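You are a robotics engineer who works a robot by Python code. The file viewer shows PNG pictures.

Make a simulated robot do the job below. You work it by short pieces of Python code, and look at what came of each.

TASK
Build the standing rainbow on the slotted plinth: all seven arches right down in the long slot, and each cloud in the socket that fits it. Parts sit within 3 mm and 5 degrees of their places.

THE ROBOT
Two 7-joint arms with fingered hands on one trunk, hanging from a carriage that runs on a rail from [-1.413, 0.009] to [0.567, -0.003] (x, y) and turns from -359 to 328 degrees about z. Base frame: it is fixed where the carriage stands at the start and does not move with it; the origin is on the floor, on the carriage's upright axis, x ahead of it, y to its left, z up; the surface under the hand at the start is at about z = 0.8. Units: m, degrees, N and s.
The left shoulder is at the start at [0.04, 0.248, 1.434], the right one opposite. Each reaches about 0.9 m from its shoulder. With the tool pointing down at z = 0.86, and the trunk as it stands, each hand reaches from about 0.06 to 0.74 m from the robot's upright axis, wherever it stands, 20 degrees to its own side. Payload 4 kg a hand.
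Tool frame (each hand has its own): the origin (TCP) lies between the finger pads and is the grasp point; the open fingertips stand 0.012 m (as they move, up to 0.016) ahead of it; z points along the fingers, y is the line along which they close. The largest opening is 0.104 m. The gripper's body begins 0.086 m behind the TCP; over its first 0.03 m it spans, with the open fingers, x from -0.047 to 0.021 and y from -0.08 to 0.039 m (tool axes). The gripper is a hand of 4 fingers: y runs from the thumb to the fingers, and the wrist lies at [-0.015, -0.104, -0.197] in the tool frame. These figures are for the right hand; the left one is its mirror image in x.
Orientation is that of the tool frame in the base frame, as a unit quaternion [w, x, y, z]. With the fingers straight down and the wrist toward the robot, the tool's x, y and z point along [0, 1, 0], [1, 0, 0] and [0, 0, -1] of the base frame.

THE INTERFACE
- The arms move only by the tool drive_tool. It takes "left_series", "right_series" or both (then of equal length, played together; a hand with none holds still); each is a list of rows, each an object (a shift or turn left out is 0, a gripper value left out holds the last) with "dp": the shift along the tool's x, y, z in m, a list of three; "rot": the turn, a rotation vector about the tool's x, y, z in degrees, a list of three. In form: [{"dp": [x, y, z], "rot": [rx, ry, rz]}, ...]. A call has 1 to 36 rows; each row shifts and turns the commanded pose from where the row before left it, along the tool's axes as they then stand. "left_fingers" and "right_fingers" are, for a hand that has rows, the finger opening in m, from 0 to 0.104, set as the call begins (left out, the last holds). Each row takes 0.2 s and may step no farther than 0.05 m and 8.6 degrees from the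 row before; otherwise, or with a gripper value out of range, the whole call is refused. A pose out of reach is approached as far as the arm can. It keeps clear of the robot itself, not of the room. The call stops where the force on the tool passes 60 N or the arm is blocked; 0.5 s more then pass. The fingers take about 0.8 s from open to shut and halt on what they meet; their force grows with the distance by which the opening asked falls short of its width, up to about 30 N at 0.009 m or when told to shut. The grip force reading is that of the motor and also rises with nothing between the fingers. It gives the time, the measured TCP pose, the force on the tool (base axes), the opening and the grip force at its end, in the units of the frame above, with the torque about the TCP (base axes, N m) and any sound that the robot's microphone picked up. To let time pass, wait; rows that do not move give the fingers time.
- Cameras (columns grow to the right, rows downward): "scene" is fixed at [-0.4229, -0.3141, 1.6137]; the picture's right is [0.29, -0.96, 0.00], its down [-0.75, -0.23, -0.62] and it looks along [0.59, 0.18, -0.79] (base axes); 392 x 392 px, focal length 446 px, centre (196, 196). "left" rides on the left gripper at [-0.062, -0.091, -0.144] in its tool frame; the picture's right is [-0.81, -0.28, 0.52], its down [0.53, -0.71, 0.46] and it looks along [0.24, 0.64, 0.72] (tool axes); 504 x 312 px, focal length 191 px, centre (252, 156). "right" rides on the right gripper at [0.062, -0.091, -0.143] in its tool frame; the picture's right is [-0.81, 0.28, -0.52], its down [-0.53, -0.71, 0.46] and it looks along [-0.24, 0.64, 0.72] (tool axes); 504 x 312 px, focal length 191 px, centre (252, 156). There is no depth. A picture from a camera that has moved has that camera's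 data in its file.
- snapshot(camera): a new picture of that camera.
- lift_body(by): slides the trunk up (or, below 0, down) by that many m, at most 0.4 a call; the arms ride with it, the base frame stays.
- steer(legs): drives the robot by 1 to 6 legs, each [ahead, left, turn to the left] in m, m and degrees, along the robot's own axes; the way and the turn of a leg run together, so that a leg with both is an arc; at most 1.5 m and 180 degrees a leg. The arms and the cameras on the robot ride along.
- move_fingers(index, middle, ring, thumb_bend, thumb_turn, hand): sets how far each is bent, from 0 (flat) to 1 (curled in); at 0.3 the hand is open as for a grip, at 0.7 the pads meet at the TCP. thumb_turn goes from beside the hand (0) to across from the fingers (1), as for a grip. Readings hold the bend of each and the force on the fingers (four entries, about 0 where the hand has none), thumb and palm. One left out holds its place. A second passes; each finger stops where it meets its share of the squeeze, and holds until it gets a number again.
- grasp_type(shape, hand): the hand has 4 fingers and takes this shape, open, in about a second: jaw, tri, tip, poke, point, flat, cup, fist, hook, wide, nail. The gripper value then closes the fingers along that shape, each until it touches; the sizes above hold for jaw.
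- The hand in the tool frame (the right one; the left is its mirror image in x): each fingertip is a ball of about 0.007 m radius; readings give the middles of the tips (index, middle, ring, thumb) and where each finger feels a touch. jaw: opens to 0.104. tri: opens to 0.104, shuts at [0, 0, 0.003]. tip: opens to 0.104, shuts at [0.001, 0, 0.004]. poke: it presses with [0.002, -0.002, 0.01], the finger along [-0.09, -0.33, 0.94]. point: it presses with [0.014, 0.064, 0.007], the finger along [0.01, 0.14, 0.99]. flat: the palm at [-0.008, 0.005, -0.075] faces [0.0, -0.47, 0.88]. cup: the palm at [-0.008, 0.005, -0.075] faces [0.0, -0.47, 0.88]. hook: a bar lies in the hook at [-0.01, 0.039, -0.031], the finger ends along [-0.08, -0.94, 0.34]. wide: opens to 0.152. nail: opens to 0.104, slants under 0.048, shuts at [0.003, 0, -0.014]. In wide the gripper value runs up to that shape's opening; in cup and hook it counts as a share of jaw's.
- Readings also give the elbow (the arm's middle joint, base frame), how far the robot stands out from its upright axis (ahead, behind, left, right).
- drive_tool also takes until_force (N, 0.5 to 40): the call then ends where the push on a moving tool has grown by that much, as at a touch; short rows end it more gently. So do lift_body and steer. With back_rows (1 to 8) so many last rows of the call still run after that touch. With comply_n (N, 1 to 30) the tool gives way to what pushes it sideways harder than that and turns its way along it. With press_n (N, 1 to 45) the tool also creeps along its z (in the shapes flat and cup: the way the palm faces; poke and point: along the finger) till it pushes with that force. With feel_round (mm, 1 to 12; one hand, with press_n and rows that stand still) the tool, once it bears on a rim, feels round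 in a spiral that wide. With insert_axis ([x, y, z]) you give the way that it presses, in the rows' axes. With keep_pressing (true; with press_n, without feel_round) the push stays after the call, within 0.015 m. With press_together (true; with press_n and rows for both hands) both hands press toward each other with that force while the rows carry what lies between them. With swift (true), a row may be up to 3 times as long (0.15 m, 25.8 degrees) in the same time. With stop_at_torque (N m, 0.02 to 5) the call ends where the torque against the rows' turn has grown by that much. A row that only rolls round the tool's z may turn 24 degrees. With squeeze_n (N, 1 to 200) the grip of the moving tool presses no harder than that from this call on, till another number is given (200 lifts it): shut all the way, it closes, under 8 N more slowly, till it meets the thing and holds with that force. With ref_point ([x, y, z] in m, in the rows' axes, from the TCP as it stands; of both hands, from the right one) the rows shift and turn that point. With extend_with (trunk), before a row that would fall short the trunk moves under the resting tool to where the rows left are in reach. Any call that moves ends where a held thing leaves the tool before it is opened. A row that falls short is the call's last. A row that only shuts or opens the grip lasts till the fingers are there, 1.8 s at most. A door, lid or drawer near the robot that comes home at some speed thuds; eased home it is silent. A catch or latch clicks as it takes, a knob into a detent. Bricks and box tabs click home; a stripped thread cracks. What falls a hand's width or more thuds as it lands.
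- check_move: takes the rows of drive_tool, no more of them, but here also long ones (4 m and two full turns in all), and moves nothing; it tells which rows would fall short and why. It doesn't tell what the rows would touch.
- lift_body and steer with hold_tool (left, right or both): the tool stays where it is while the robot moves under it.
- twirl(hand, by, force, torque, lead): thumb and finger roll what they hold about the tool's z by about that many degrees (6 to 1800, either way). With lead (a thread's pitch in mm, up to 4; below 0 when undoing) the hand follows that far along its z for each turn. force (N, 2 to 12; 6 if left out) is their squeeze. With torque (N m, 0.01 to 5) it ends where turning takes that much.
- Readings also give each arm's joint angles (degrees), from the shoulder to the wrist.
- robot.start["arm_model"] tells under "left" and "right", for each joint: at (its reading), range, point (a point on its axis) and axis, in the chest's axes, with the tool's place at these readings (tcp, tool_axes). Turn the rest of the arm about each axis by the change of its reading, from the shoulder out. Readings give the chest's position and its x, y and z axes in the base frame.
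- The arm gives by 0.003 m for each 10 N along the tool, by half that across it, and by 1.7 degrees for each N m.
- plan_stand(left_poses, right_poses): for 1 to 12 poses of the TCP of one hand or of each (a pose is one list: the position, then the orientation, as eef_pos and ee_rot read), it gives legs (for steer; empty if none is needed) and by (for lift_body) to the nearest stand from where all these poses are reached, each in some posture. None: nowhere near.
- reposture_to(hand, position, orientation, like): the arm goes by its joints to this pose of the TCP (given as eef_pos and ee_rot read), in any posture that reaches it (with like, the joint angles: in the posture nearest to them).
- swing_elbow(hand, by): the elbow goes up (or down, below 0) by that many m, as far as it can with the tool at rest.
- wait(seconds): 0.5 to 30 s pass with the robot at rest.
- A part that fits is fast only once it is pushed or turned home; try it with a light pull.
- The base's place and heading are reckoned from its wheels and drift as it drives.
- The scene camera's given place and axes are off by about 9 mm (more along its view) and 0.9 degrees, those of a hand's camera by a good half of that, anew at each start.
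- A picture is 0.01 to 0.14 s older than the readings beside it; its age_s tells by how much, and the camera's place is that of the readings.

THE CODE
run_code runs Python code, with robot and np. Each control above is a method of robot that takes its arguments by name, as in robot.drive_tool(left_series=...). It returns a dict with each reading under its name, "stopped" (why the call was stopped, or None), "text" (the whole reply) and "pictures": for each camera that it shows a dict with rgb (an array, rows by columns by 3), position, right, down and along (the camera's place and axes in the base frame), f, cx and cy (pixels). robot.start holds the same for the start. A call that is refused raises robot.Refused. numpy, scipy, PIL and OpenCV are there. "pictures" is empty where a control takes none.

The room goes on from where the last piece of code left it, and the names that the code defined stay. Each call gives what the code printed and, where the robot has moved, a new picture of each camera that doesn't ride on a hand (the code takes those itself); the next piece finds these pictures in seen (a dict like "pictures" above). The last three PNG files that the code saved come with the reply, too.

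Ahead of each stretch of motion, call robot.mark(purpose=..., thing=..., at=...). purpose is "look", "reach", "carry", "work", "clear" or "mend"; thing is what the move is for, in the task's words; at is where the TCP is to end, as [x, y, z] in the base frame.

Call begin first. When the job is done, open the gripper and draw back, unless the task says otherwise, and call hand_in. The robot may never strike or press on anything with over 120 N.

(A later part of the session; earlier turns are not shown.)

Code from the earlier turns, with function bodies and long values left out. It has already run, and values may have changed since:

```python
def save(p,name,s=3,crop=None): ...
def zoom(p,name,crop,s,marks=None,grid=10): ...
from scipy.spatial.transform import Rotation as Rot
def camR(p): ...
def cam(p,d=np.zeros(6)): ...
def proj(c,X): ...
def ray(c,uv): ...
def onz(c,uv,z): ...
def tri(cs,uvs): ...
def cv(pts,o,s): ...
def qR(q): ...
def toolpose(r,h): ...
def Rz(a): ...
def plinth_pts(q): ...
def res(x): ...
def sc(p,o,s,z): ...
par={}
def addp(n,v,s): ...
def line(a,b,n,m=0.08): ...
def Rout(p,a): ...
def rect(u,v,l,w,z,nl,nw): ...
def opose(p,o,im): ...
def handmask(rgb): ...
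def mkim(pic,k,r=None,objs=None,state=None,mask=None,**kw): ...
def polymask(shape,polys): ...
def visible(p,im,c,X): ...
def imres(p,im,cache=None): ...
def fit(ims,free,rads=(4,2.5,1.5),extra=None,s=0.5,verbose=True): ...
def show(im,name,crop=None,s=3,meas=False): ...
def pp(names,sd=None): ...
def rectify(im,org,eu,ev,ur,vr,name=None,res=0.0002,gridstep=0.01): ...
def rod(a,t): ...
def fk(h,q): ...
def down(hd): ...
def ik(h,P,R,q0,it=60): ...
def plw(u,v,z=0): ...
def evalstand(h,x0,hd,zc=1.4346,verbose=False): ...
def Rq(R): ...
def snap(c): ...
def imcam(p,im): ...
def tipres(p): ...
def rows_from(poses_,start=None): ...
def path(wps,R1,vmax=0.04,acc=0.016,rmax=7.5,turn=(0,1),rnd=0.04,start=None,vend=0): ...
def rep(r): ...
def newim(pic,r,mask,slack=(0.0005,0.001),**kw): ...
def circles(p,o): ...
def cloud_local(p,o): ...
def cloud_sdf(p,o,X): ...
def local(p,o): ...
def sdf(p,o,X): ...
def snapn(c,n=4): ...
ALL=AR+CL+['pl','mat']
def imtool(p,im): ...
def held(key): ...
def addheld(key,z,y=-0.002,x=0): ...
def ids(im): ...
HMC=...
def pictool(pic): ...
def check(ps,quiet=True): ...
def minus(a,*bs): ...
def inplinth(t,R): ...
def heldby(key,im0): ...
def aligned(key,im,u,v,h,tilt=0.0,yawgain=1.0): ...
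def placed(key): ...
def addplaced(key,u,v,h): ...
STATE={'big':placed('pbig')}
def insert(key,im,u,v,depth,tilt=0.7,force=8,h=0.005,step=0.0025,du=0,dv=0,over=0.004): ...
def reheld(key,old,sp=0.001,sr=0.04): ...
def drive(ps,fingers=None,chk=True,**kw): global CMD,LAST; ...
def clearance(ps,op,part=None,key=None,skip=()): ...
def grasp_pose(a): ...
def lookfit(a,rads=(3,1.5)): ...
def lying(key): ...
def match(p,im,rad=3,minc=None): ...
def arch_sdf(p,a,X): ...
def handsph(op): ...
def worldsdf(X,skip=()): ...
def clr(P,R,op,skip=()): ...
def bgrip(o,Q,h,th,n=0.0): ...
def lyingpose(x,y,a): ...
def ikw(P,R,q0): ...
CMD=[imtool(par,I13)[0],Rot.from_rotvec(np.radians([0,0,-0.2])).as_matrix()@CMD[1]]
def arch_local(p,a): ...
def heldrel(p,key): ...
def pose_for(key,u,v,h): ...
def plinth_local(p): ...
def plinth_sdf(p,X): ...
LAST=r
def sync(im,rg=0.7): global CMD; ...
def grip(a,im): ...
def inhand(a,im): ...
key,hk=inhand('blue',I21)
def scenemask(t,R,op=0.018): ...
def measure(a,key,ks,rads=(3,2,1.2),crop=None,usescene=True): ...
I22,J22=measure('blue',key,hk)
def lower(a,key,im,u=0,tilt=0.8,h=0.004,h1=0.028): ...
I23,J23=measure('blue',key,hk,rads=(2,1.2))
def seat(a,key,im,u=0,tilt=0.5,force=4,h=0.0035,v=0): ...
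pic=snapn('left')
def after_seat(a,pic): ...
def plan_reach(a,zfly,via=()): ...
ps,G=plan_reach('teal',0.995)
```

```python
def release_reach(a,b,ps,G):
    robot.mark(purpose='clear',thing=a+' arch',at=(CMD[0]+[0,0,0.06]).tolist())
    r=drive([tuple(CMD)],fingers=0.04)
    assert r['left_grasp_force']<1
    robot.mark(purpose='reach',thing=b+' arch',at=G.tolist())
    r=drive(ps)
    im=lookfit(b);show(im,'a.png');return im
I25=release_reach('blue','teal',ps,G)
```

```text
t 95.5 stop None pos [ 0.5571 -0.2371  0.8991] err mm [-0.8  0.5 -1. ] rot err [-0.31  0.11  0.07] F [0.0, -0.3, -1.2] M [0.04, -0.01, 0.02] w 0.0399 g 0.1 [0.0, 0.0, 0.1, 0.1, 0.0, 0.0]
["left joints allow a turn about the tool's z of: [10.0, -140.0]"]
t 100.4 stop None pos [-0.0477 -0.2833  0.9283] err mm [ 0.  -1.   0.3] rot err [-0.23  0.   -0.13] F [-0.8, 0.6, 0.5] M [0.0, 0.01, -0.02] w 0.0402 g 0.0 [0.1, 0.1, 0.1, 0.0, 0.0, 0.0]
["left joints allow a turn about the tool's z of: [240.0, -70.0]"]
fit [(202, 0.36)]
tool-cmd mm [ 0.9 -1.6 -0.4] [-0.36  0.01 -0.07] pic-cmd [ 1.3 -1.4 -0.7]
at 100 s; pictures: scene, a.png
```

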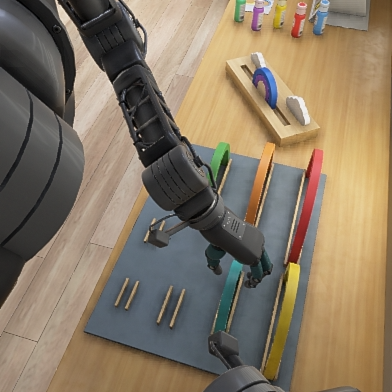

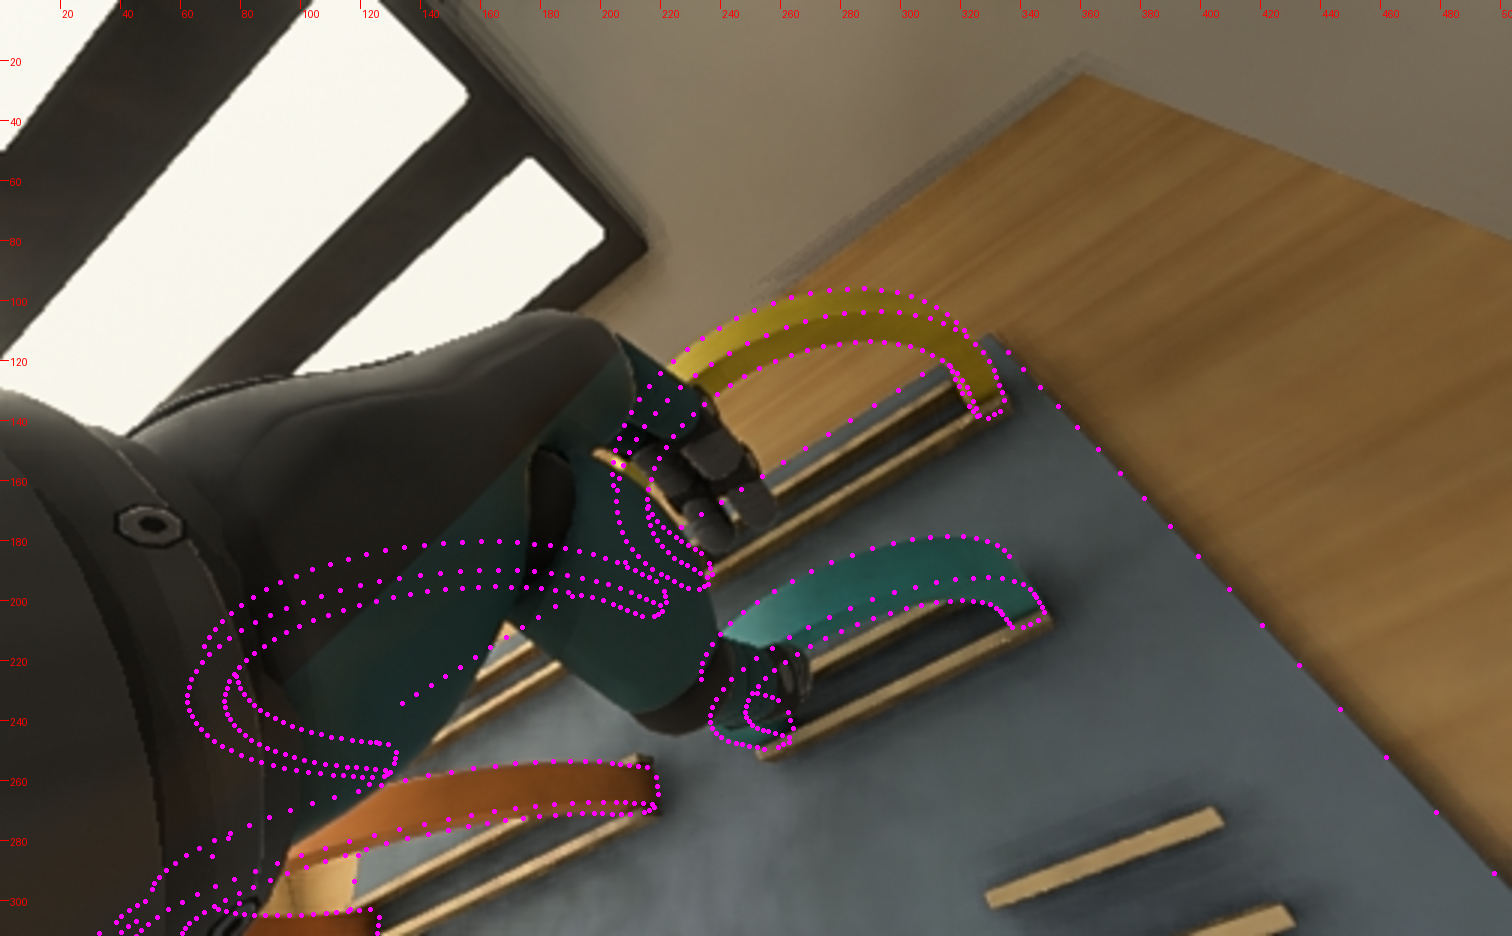

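```python
pic=grip('teal',I25)
I26=newim(pic,LAST,HMC,slack=(0.0012,0.002),objs=ALL,state=STATE,minc=4)
key,hk=inhand('teal',I26)
H,RH=pose_for(key,0,0,0.043)
ps=path([CMD[0]+[0,0.0,0.17],(0.25,-0.25,1.075),(H[0],H[1],1.045),H],RH,turn=(0.4,0.85),rnd=[0.1,0.1,0.045],acc=0.012)
print(len(ps),clearance(ps,0.018,'teal',key),check(ps))
```

```text
t 101.2 stop None pos [-0.0487 -0.2821  0.9028] err mm [-1.   0.2  0.8] rot err [-0.23  0.   -0.13] F [0.2, -0.1, -1.2] M [0.0, 0.0, -0.01] w 0.0402 g 0.1 [0.0, 0.1, 0.0, 0.0, 0.0, 0.0]
["left joints allow a turn about the tool's z of: [240.0, -70.0]"]
t 103.1 stop None pos [-0.0487 -0.2823  0.9026] err mm [-1.  -0.   0.6] rot err [-0.23  0.12 -0.13] F [-0.2, -0.1, 0.1] M [-0.02, 0.0, -0.01] w 0.0115 g 22.3 [11.1, 10.4, 0.1, 0.0, 21.2, 0.0]
["left joints allow a turn about the tool's z of: [240.0, -70.0]"]
[[-0.0087, 0.0122, 0.005], [0.0099, 0.0128, 0.0037], [0.025, -0.0065, -0.0605], [0.0005, -0.0156, 0.0027]] [[-0.009, 0.0074, 0.004], [0.0108, 0.0076, 0.004], None, [0.0002, -0.0093, 0.0026]]
fit [(193, 0.37)]
in hand [ 0.001  -0.0014  0.0947] [ 0.457  -0.029  -0.0055] tool-cmd [-0.0011 -0.0001 -0.    ] [-0.4576 -0.0163 -0.0055]
24 ['2mat', '13mat', '34mat', '66mat', '77orange', '77orange', '61orange', '43orange', '30orange', '27orange', '29orange', '34orange', '27orange', '24orange', '26orange', '38orange', '57orange', '73blue', '59blue', '54blue', '43blue', '23blue', '12blue', '8blue'] True
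at 103 s; pictures: scene
```

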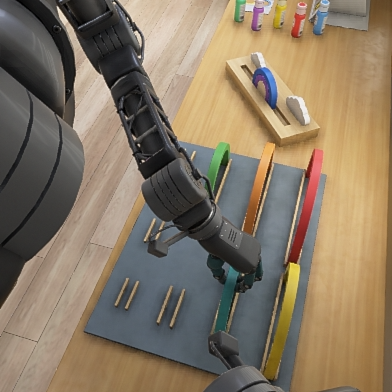

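```python
robot.mark(purpose='carry',thing='teal arch',at=(H-[0,0,0.0565]).tolist())
r=drive(ps);print(r.get('left_touch'))
I27,J27=measure('teal',key,hk)
```

```text
t 108.4 stop None pos [ 0.5579 -0.2385  0.9731] err mm [-0.2 -0.7  1.3] rot err [ 0.02 -0.17  0.18] F [-0.5, 0.7, -1.0] M [0.01, 0.0, 0.01] w 0.0102 g 21.9 [10.4, 10.5, 0.0, 0.1, 21.1, 0.1]
["left joints allow a turn about the tool's z of: [10.0, -170.0]"]
[[-0.0082, 0.0073, 0.0033], [0.0083, 0.0077, 0.0037], None, [0.0003, -0.0098, 0.0036]]
fit [(377, 0.39), (399, 0.35)]
hteal.x=0.0006(0.3)  hteal.y=-0.0015(0.2)  hteal.z=0.0952(0.3)  hteal.rx=0.0010(3.0)  hteal.ry=0.0092(4.3)  hteal.rz=-0.0101(2.2)  i35.0=-0.0011(0.5)  i35.1=-0.0010(0.4)  i35.2=-0.0009(0.3)  i35.3=-0.0013(1.5)  i35.4=0.0040(1.5)  i35.5=-0.0010(0.8)  pblue.u=-0.0006(0.4)  pblue.v=0.0005(0.5)  pblue.h=-0.0139(0.6)  pblue.rx=0.0138(6.8)  pblue.ry=-0.0005(9.6)  pblue.rz=0.0011(3.8)
centre [0.0012 0.0008 0.0456] rot [ 0.0332 -0.4755  0.6925] feet [array([-61.7,   0.1,  45. ]), array([64. ,  1.6, 46.1])]
tool-cmd [0.0002 0.001  0.0031] [-0.0444  0.0223  0.1101]
at 108 s; pictures: scene, a.png, b.png
```

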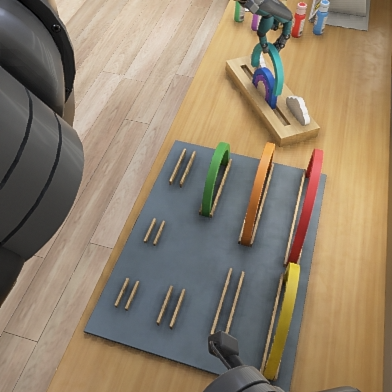

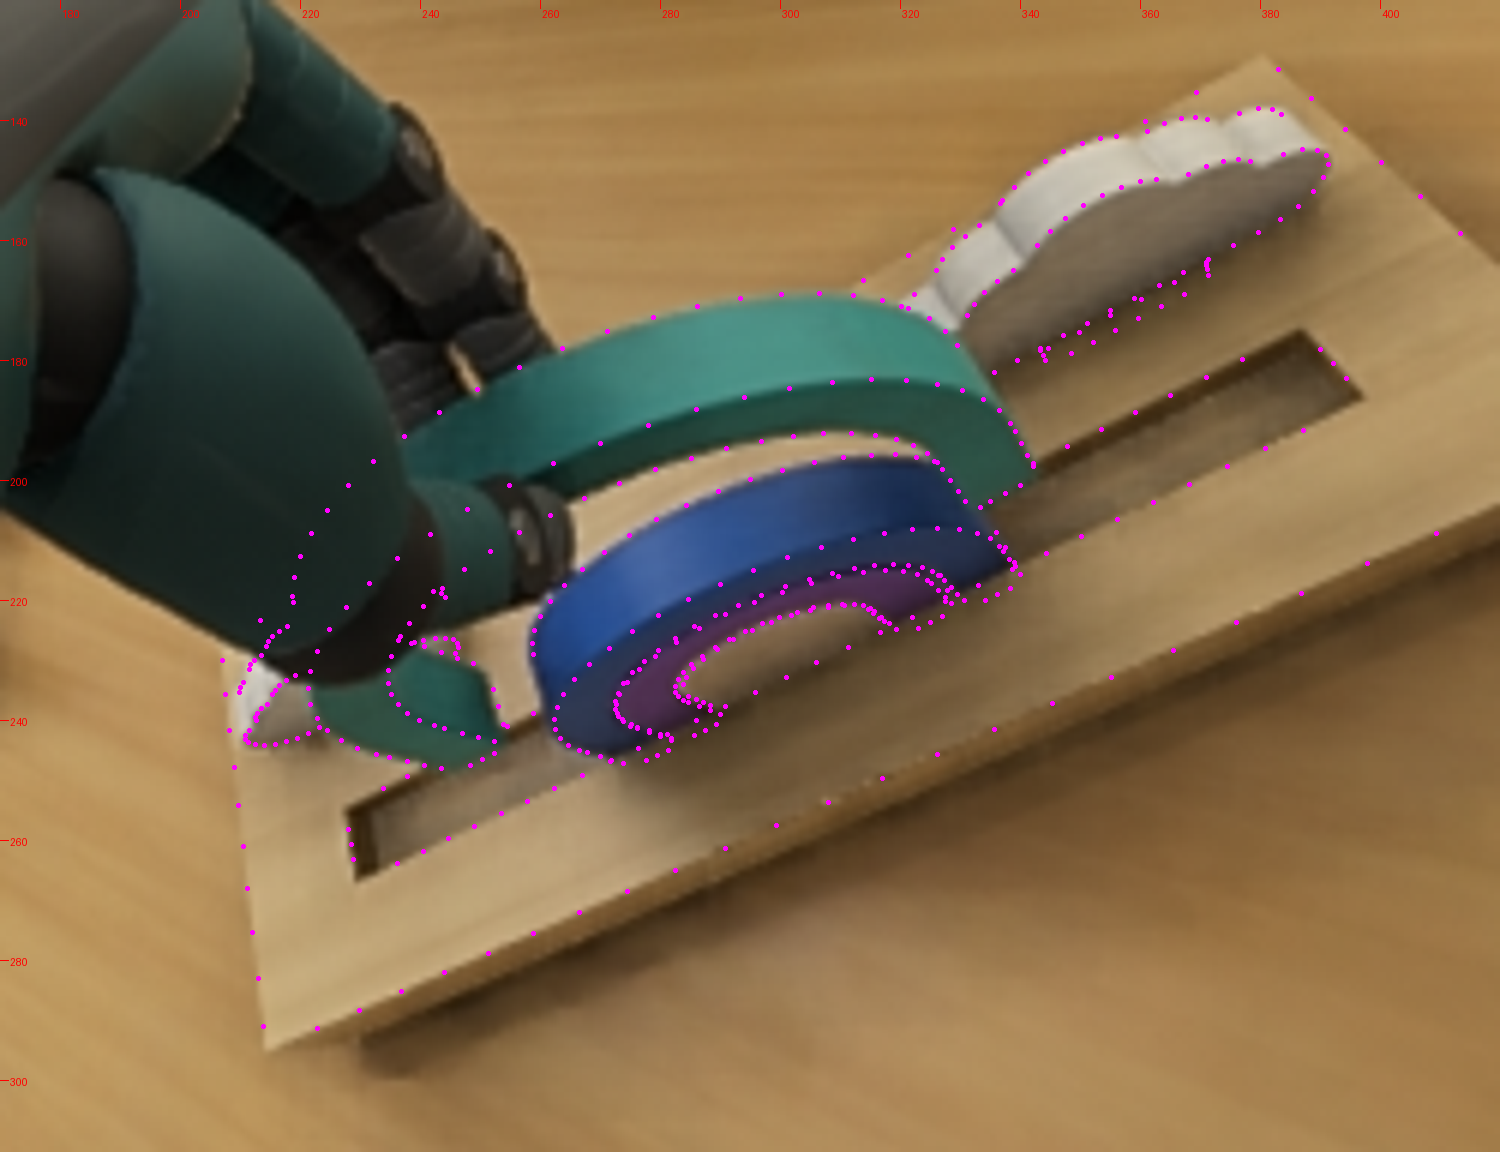

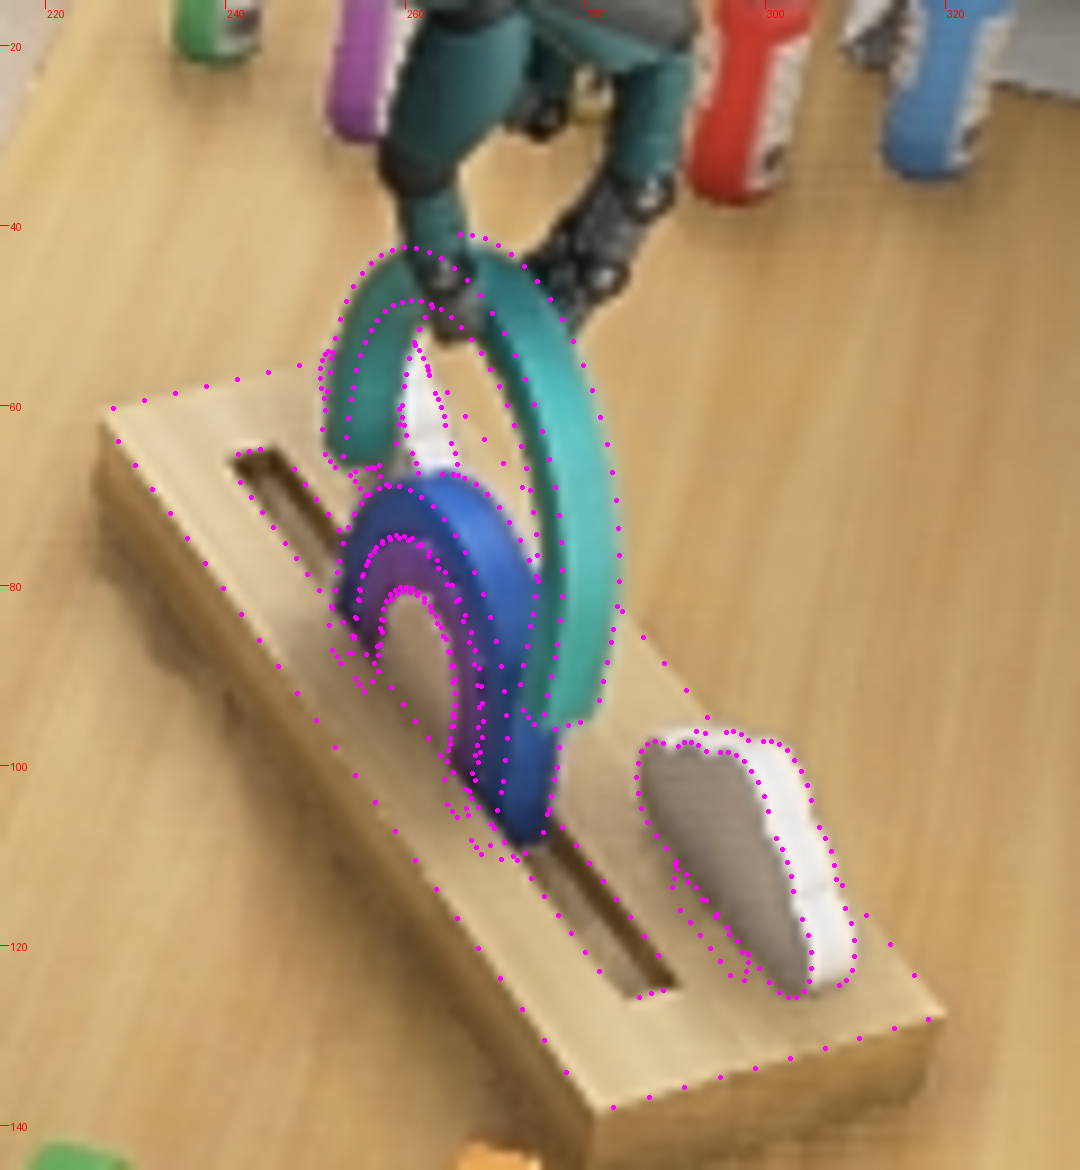

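```python
r=lower('teal',key,I27,u=-0.0002,h=0.0045,h1=0.032)
I28,J28=measure('teal',key,hk,rads=(2.5,1.5,1.2))
```

```text
t 110.5 stop None pos [ 0.5575 -0.2381  0.9301] err mm [-0.4  0.8 -0.7] rot err [0.09 0.08 0.26] F [0.6, 0.8, -0.6] M [0.01, -0.01, 0.01] w 0.0102 g 21.7 [10.4, 10.6, 0.0, 0.1, 21.1, 0.1]
["left joints allow a turn about the tool's z of: [10.0, -150.0]"]
fit [(359, 0.38), (348, 0.37)]
hteal.x=0.0009(0.3)  hteal.y=-0.0014(0.2)  hteal.z=0.0957(0.3)  hteal.rx=0.0048(3.4)  hteal.ry=0.0035(5.0)  hteal.rz=-0.0103(2.3)  i36.0=-0.0022(0.4)  i36.1=-0.0010(0.4)  i36.2=0.0009(0.2)  i36.3=0.0012(1.6)  i36.4=0.0026(1.4)  i36.5=-0.0038(0.7)  pblue.u=-0.0007(0.4)  pblue.v=-0.0000(0.5)  pblue.h=-0.0136(0.7)  pblue.rx=0.0085(7.6)  pblue.ry=-0.0012(9.5)  pblue.rz=0.0041(4.4)
centre [0.0002 0.0015 0.001 ] rot [0.3681 0.2581 0.2177] feet [array([-62.6,   1.3,   1.3]), array([63.1,  1.8,  0.7])]
tool-cmd [0.0003 0.0022 0.    ] [0.0513 0.1311 0.3197]
at 111 s; pictures: scene, a.png, b.png
```

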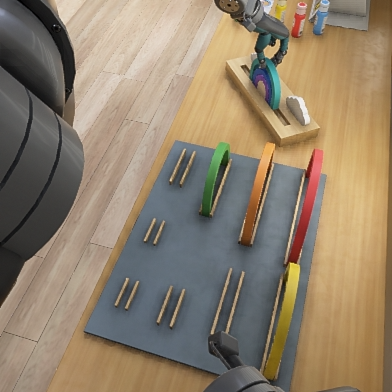

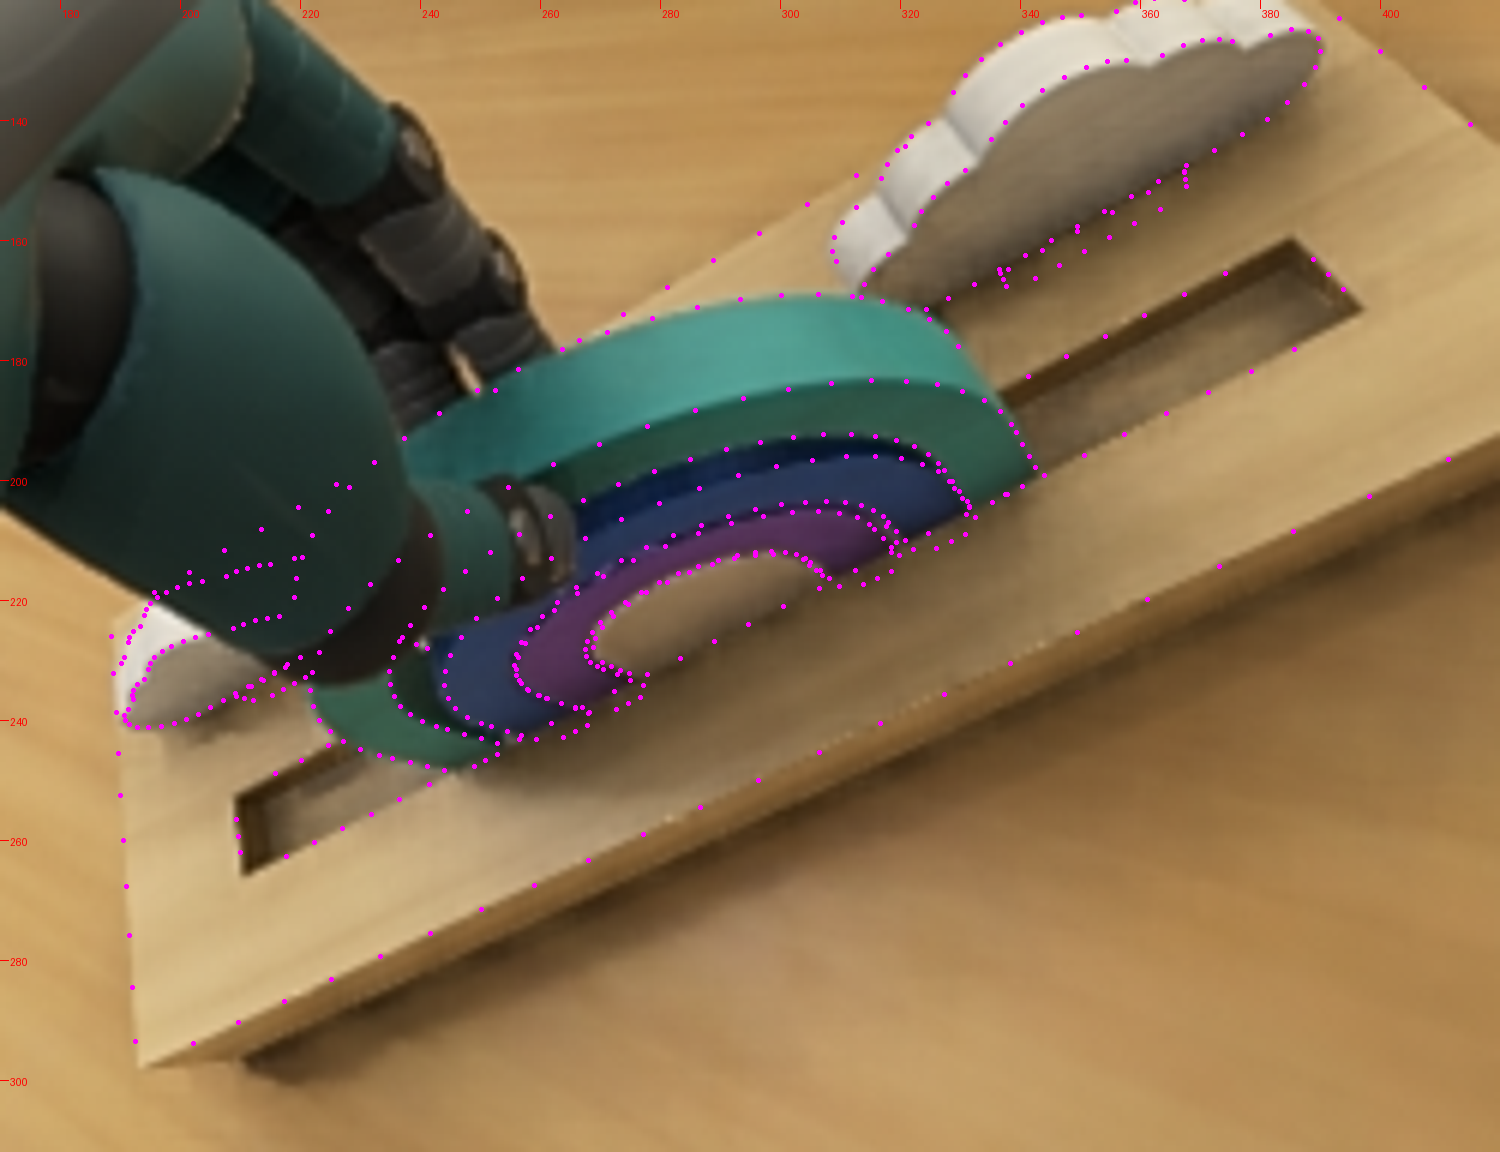

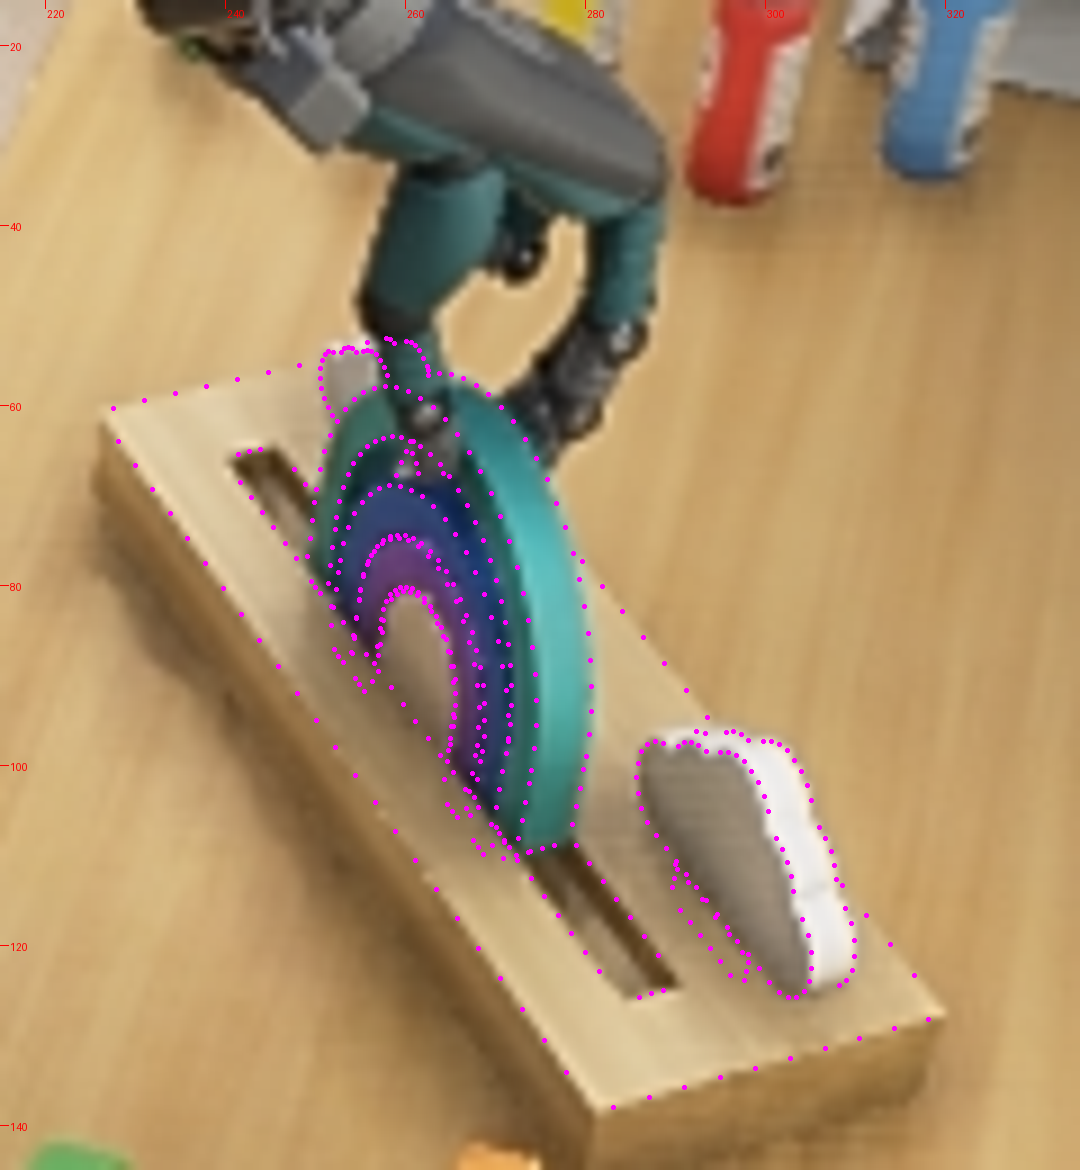

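```python
r,d=seat('teal',key,I28,u=-0.0002,h=0.0012)
pic=snapn('left');zoom(pic,'a.png',(170,120,420,312),6);zoom(snapn('scene'),'b.png',(215,15,335,145),9)
```

```text
t 113.5 stop stopped in row 12 (left hand): the force on the tool changed by as much as was asked; the commanded pose now lies on the row's line, as far along as the tool got pos [ 0.5579 -0.2377  0.9171] err mm [-0.2 -0.1  0.1] rot err [-0.02  0.11 -0.11] F [0.2, 0.4, 0.6] M [-0.03, -0.01, 0.0] w 0.0093 g 21.6 [12.2, 10.1, 0.0, 0.0, 22.4, 0.0]
["left joints allow a turn about the tool's z of: [10.0, -150.0]", "stopped in row 12 (left hand): the force on the tool changed by as much as was asked; the commanded pose now lies on the row's line, as far along as the tool got"]
depth 0.0128 [[-0.0099, 0.0072, 0.0041], [0.0099, 0.0066, 0.004], None, [-0.0017, -0.0111, 0.0027]]
at 113 s; pictures: scene, a.png, b.png
```

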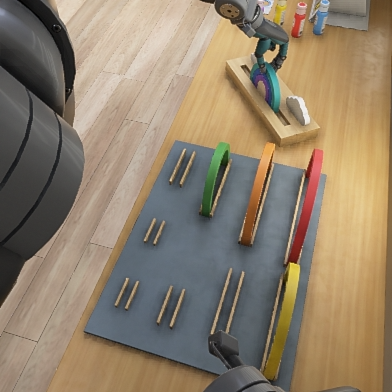

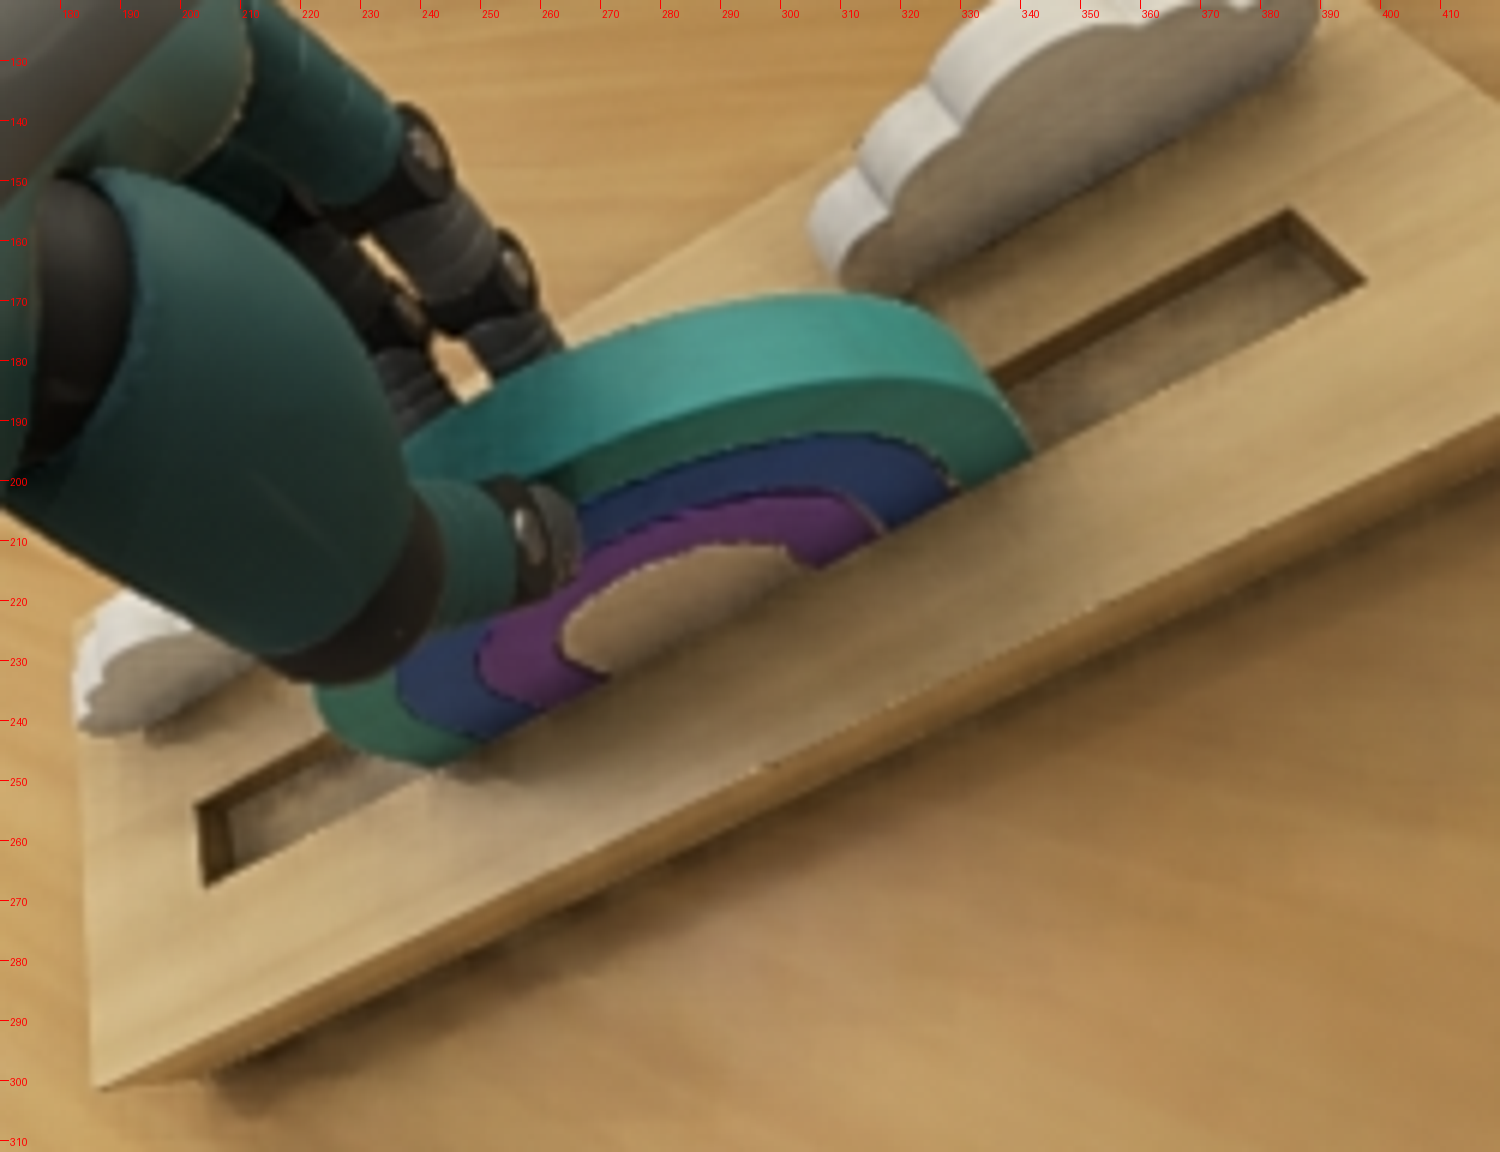

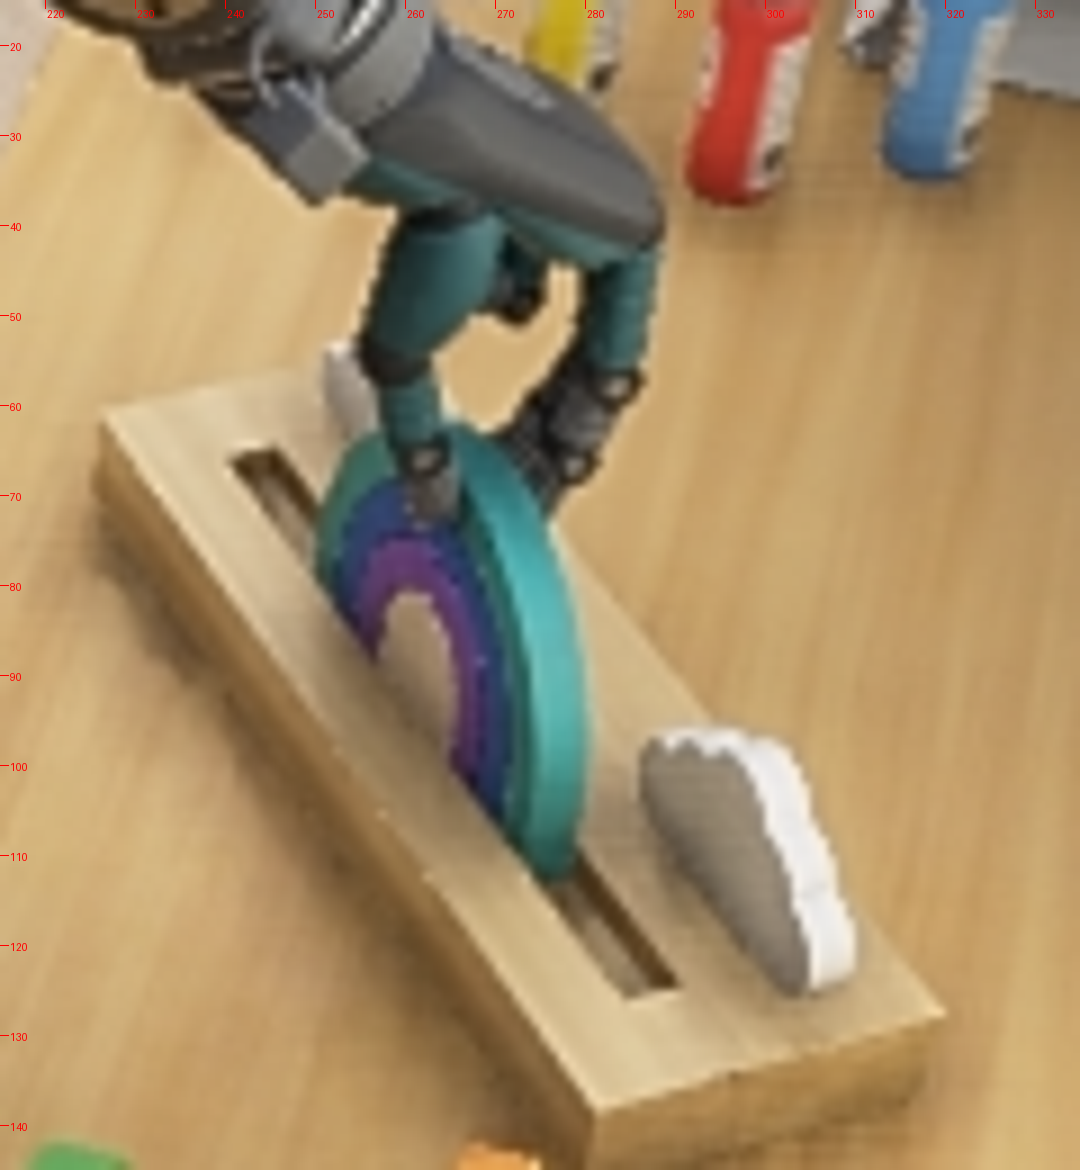

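```python
I29=after_seat('teal',pic)
ps,G=plan_reach('green',0.99)
```

```text
fit [(344, 0.38)]
pteal.u=-0.0007(0.3)  pteal.v=0.0002(0.4)  pteal.h=-0.0130(0.6)  pteal.rx=0.0052(5.9)  pteal.ry=-0.0008(9.5)  pteal.rz=0.0028(3.4)
tool-cmd [ 0.0005 -0.0005  0.0001] [ 0.0125  0.3391 -0.0035]
14 ['10h:teal', '11h:teal', '26h:teal', '46h:teal', '62h:teal', '76h:teal', '94h:big', '100h:orange', '80h:orange', '68h:orange', '57h:green', '38h:green', '23h:green', '18h:green'] True
at 113 s; pictures: scene
```

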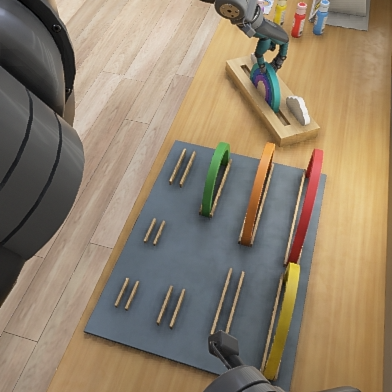

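```python
I30=release_reach('teal','green',ps,G)
```

```text
t 114.8 stop None pos [ 0.5577 -0.2376  0.9168] err mm [-0.7  0.3 -0.2] rot err [ 0.05  0.26 -0.11] F [0.2, -0.4, -0.3] M [0.01, -0.02, -0.03] w 0.0409 g 0.1 [0.1, 0.0, 0.0, 0.0, 0.0, 0.1]
["left joints allow a turn about the tool's z of: [10.0, -150.0]"]
t 118.0 stop None pos [ 0.2249 -0.1899  0.9423] err mm [-0.1 -0.4 -1.4] rot err [-0.   -0.23  0.09] F [0.1, -0.3, -0.1] M [0.01, 0.02, -0.03] w 0.041 g 0.2 [0.0, 0.0, 0.0, 0.0, 0.0, 0.0]
["left joints allow a turn about the tool's z of: [250.0, -130.0]"]
fit [(444, 0.39)]
tool-cmd mm [ 0.5 -0.  -1.8] [-0.06 -0.42  0.16] pic-cmd [ 0.2  0.4 -1.2]
at 118 s; pictures: scene, a.png
```

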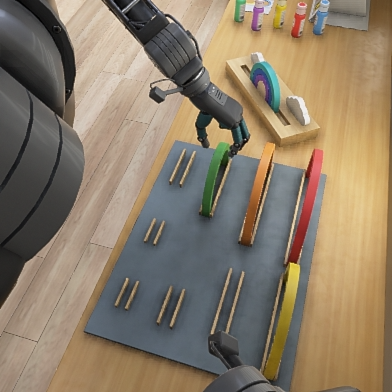

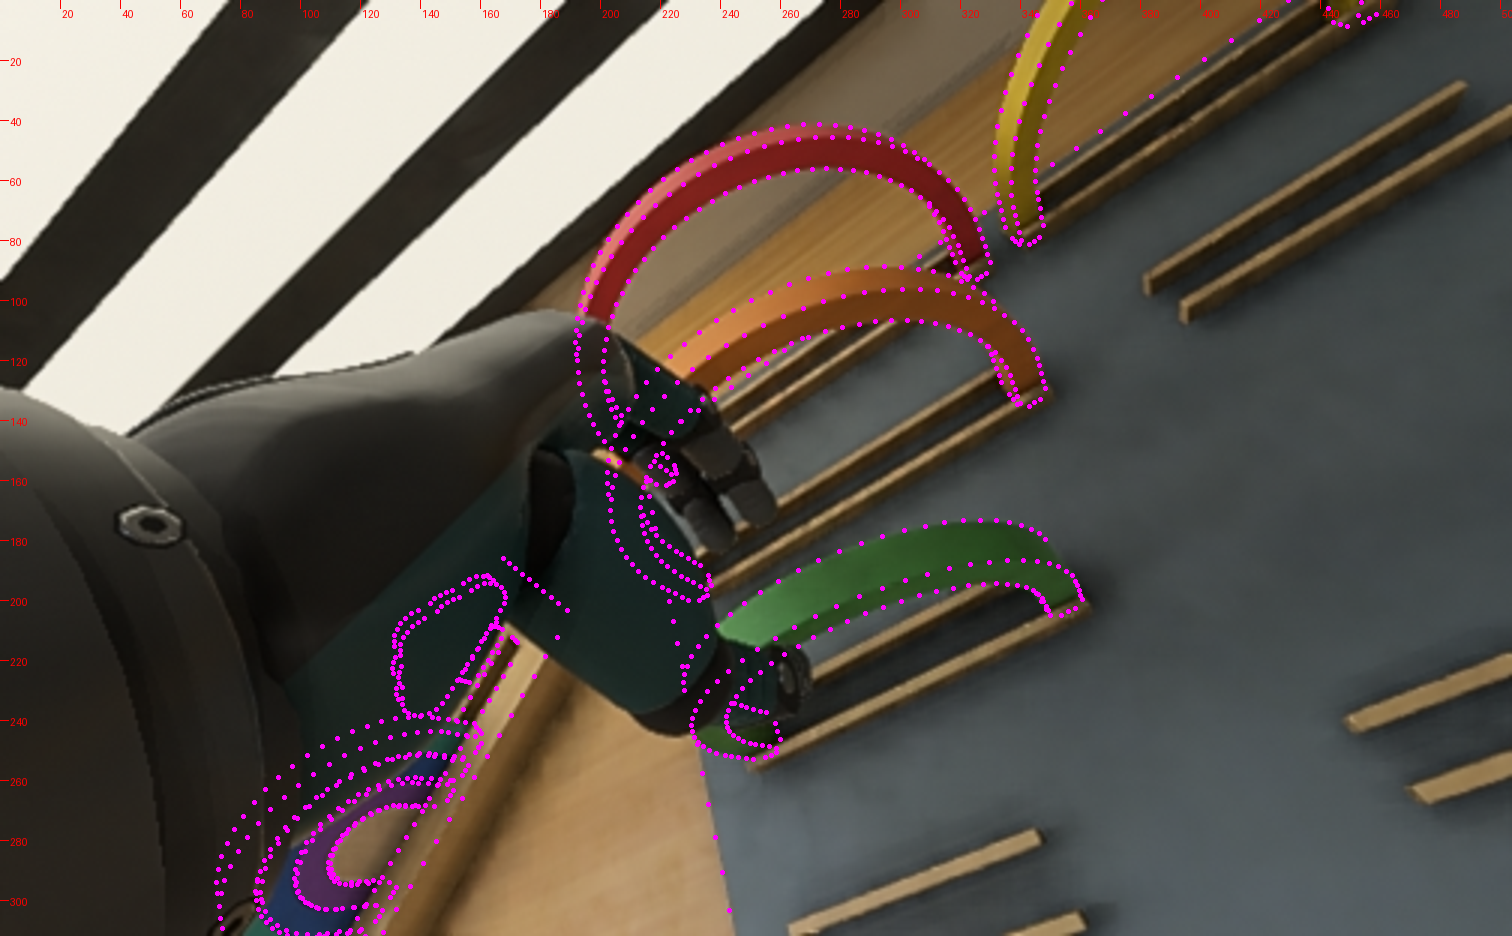

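```python
pic=grip('green',I30)
I31=newim(pic,LAST,HMC,slack=(0.0012,0.002),objs=ALL,state=STATE,minc=4)
key,hk=inhand('green',I31)
H,RH=pose_for(key,0,0,0.047)
ps=path([CMD[0]+[0,0.0,0.135],(H[0],H[1],1.06),H],RH,turn=(0.3,0.8),rnd=[0.1,0.05],acc=0.012)
print(len(ps),clearance(ps,0.018,'green',key),check(ps))
```

```text
t 119.0 stop None pos [ 0.2227 -0.1919  0.9192] err mm [-2.3 -2.4  1.5] rot err [-0.11  0.35  0.09] F [0.1, -0.1, 0.5] M [0.03, 0.01, 0.0] w 0.041 g 0.0 [0.1, 0.0, 0.0, 0.0, 0.0, 0.0]
["left joints allow a turn about the tool's z of: [250.0, -140.0]"]
t 121.1 stop None pos [ 0.2232 -0.1919  0.9193] err mm [-1.8 -2.4  1.6] rot err [-0.11  0.23  0.2 ] F [0.5, 0.3, -0.1] M [-0.01, 0.0, 0.02] w 0.0105 g 21.7 [10.1, 10.1, 0.0, 0.1, 20.3, 0.0]
["left joints allow a turn about the tool's z of: [250.0, -140.0]"]
[[-0.0083, 0.0104, 0.0044], [0.0073, 0.0111, 0.0038], [0.0257, -0.0071, -0.061], [0.0008, -0.0162, 0.0032]] [[-0.0087, 0.0073, 0.0038], [0.0074, 0.0065, 0.0026], None, [0.0003, -0.0113, 0.0031]]
fit [(375, 0.42)]
in hand [ 0.0009 -0.0032  0.1125] [0.1793 0.1088 0.1405] tool-cmd [-0.0007 -0.0024  0.0021] [-0.1763  0.1137  0.1405]
16 ['-0mat', '10mat', '31mat', '62mat', '82orange', '74orange', '61orange', '49orange', '48orange', '60teal', '45teal', '38teal', '34teal', '20teal', '10teal', '7teal'] True
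at 121 s; pictures: scene
```

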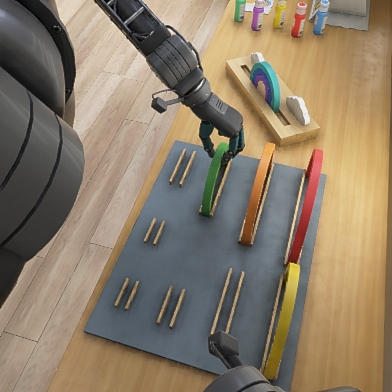

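```python
robot.mark(purpose='carry',thing='green arch',at=(H-[0,0,0.0605]).tolist())
r=drive(ps);print(r.get('left_touch'))
I32,J32=measure('green',key,hk)
```

```text
t 124.7 stop None pos [ 0.5607 -0.2434  0.9919] err mm [ 1.  -4.  -1.8] rot err [ 0.14  0.24 -0.22] F [0.4, -0.8, -0.3] M [-0.03, -0.01, -0.01] w 0.0099 g 22.4 [11.1, 10.2, 0.0, 0.0, 21.5, 0.1]
["left joints allow a turn about the tool's z of: [20.0, -170.0]"]
[[-0.01, 0.007, 0.0045], [0.0074, 0.007, 0.003], None, [-0.0011, -0.0107, 0.0027]]
fit [(456, 0.38), (483, 0.36)]
hgreen.x=0.0009(0.3)  hgreen.y=-0.0015(0.2)  hgreen.z=0.1128(0.3)  hgreen.rx=0.0230(2.6)  hgreen.ry=0.0089(3.6)  hgreen.rz=-0.0116(1.6)  i40.0=-0.0029(0.5)  i40.1=-0.0002(0.4)  i40.2=-0.0001(0.3)  i40.3=-0.0017(1.3)  i40.4=0.0024(1.5)  i40.5=-0.0008(0.9)  pteal.u=-0.0004(0.3)  pteal.v=-0.0003(0.4)  pteal.h=-0.0136(0.5)  pteal.rx=0.0005(4.5)  pteal.ry=0.0008(9.5)  pteal.rz=0.0005(2.4)
centre [ 0.0005 -0.0014  0.0469] rot [ 1.7199 -0.4479  0.4578] feet [array([-78. ,  -2.1,  46.2]), array([79.1, -0.8, 47.5])]
tool-cmd [ 0.0016 -0.0026 -0.    ] [ 0.2848  0.2895 -0.2014]
at 125 s; pictures: scene, a.png, b.png
```

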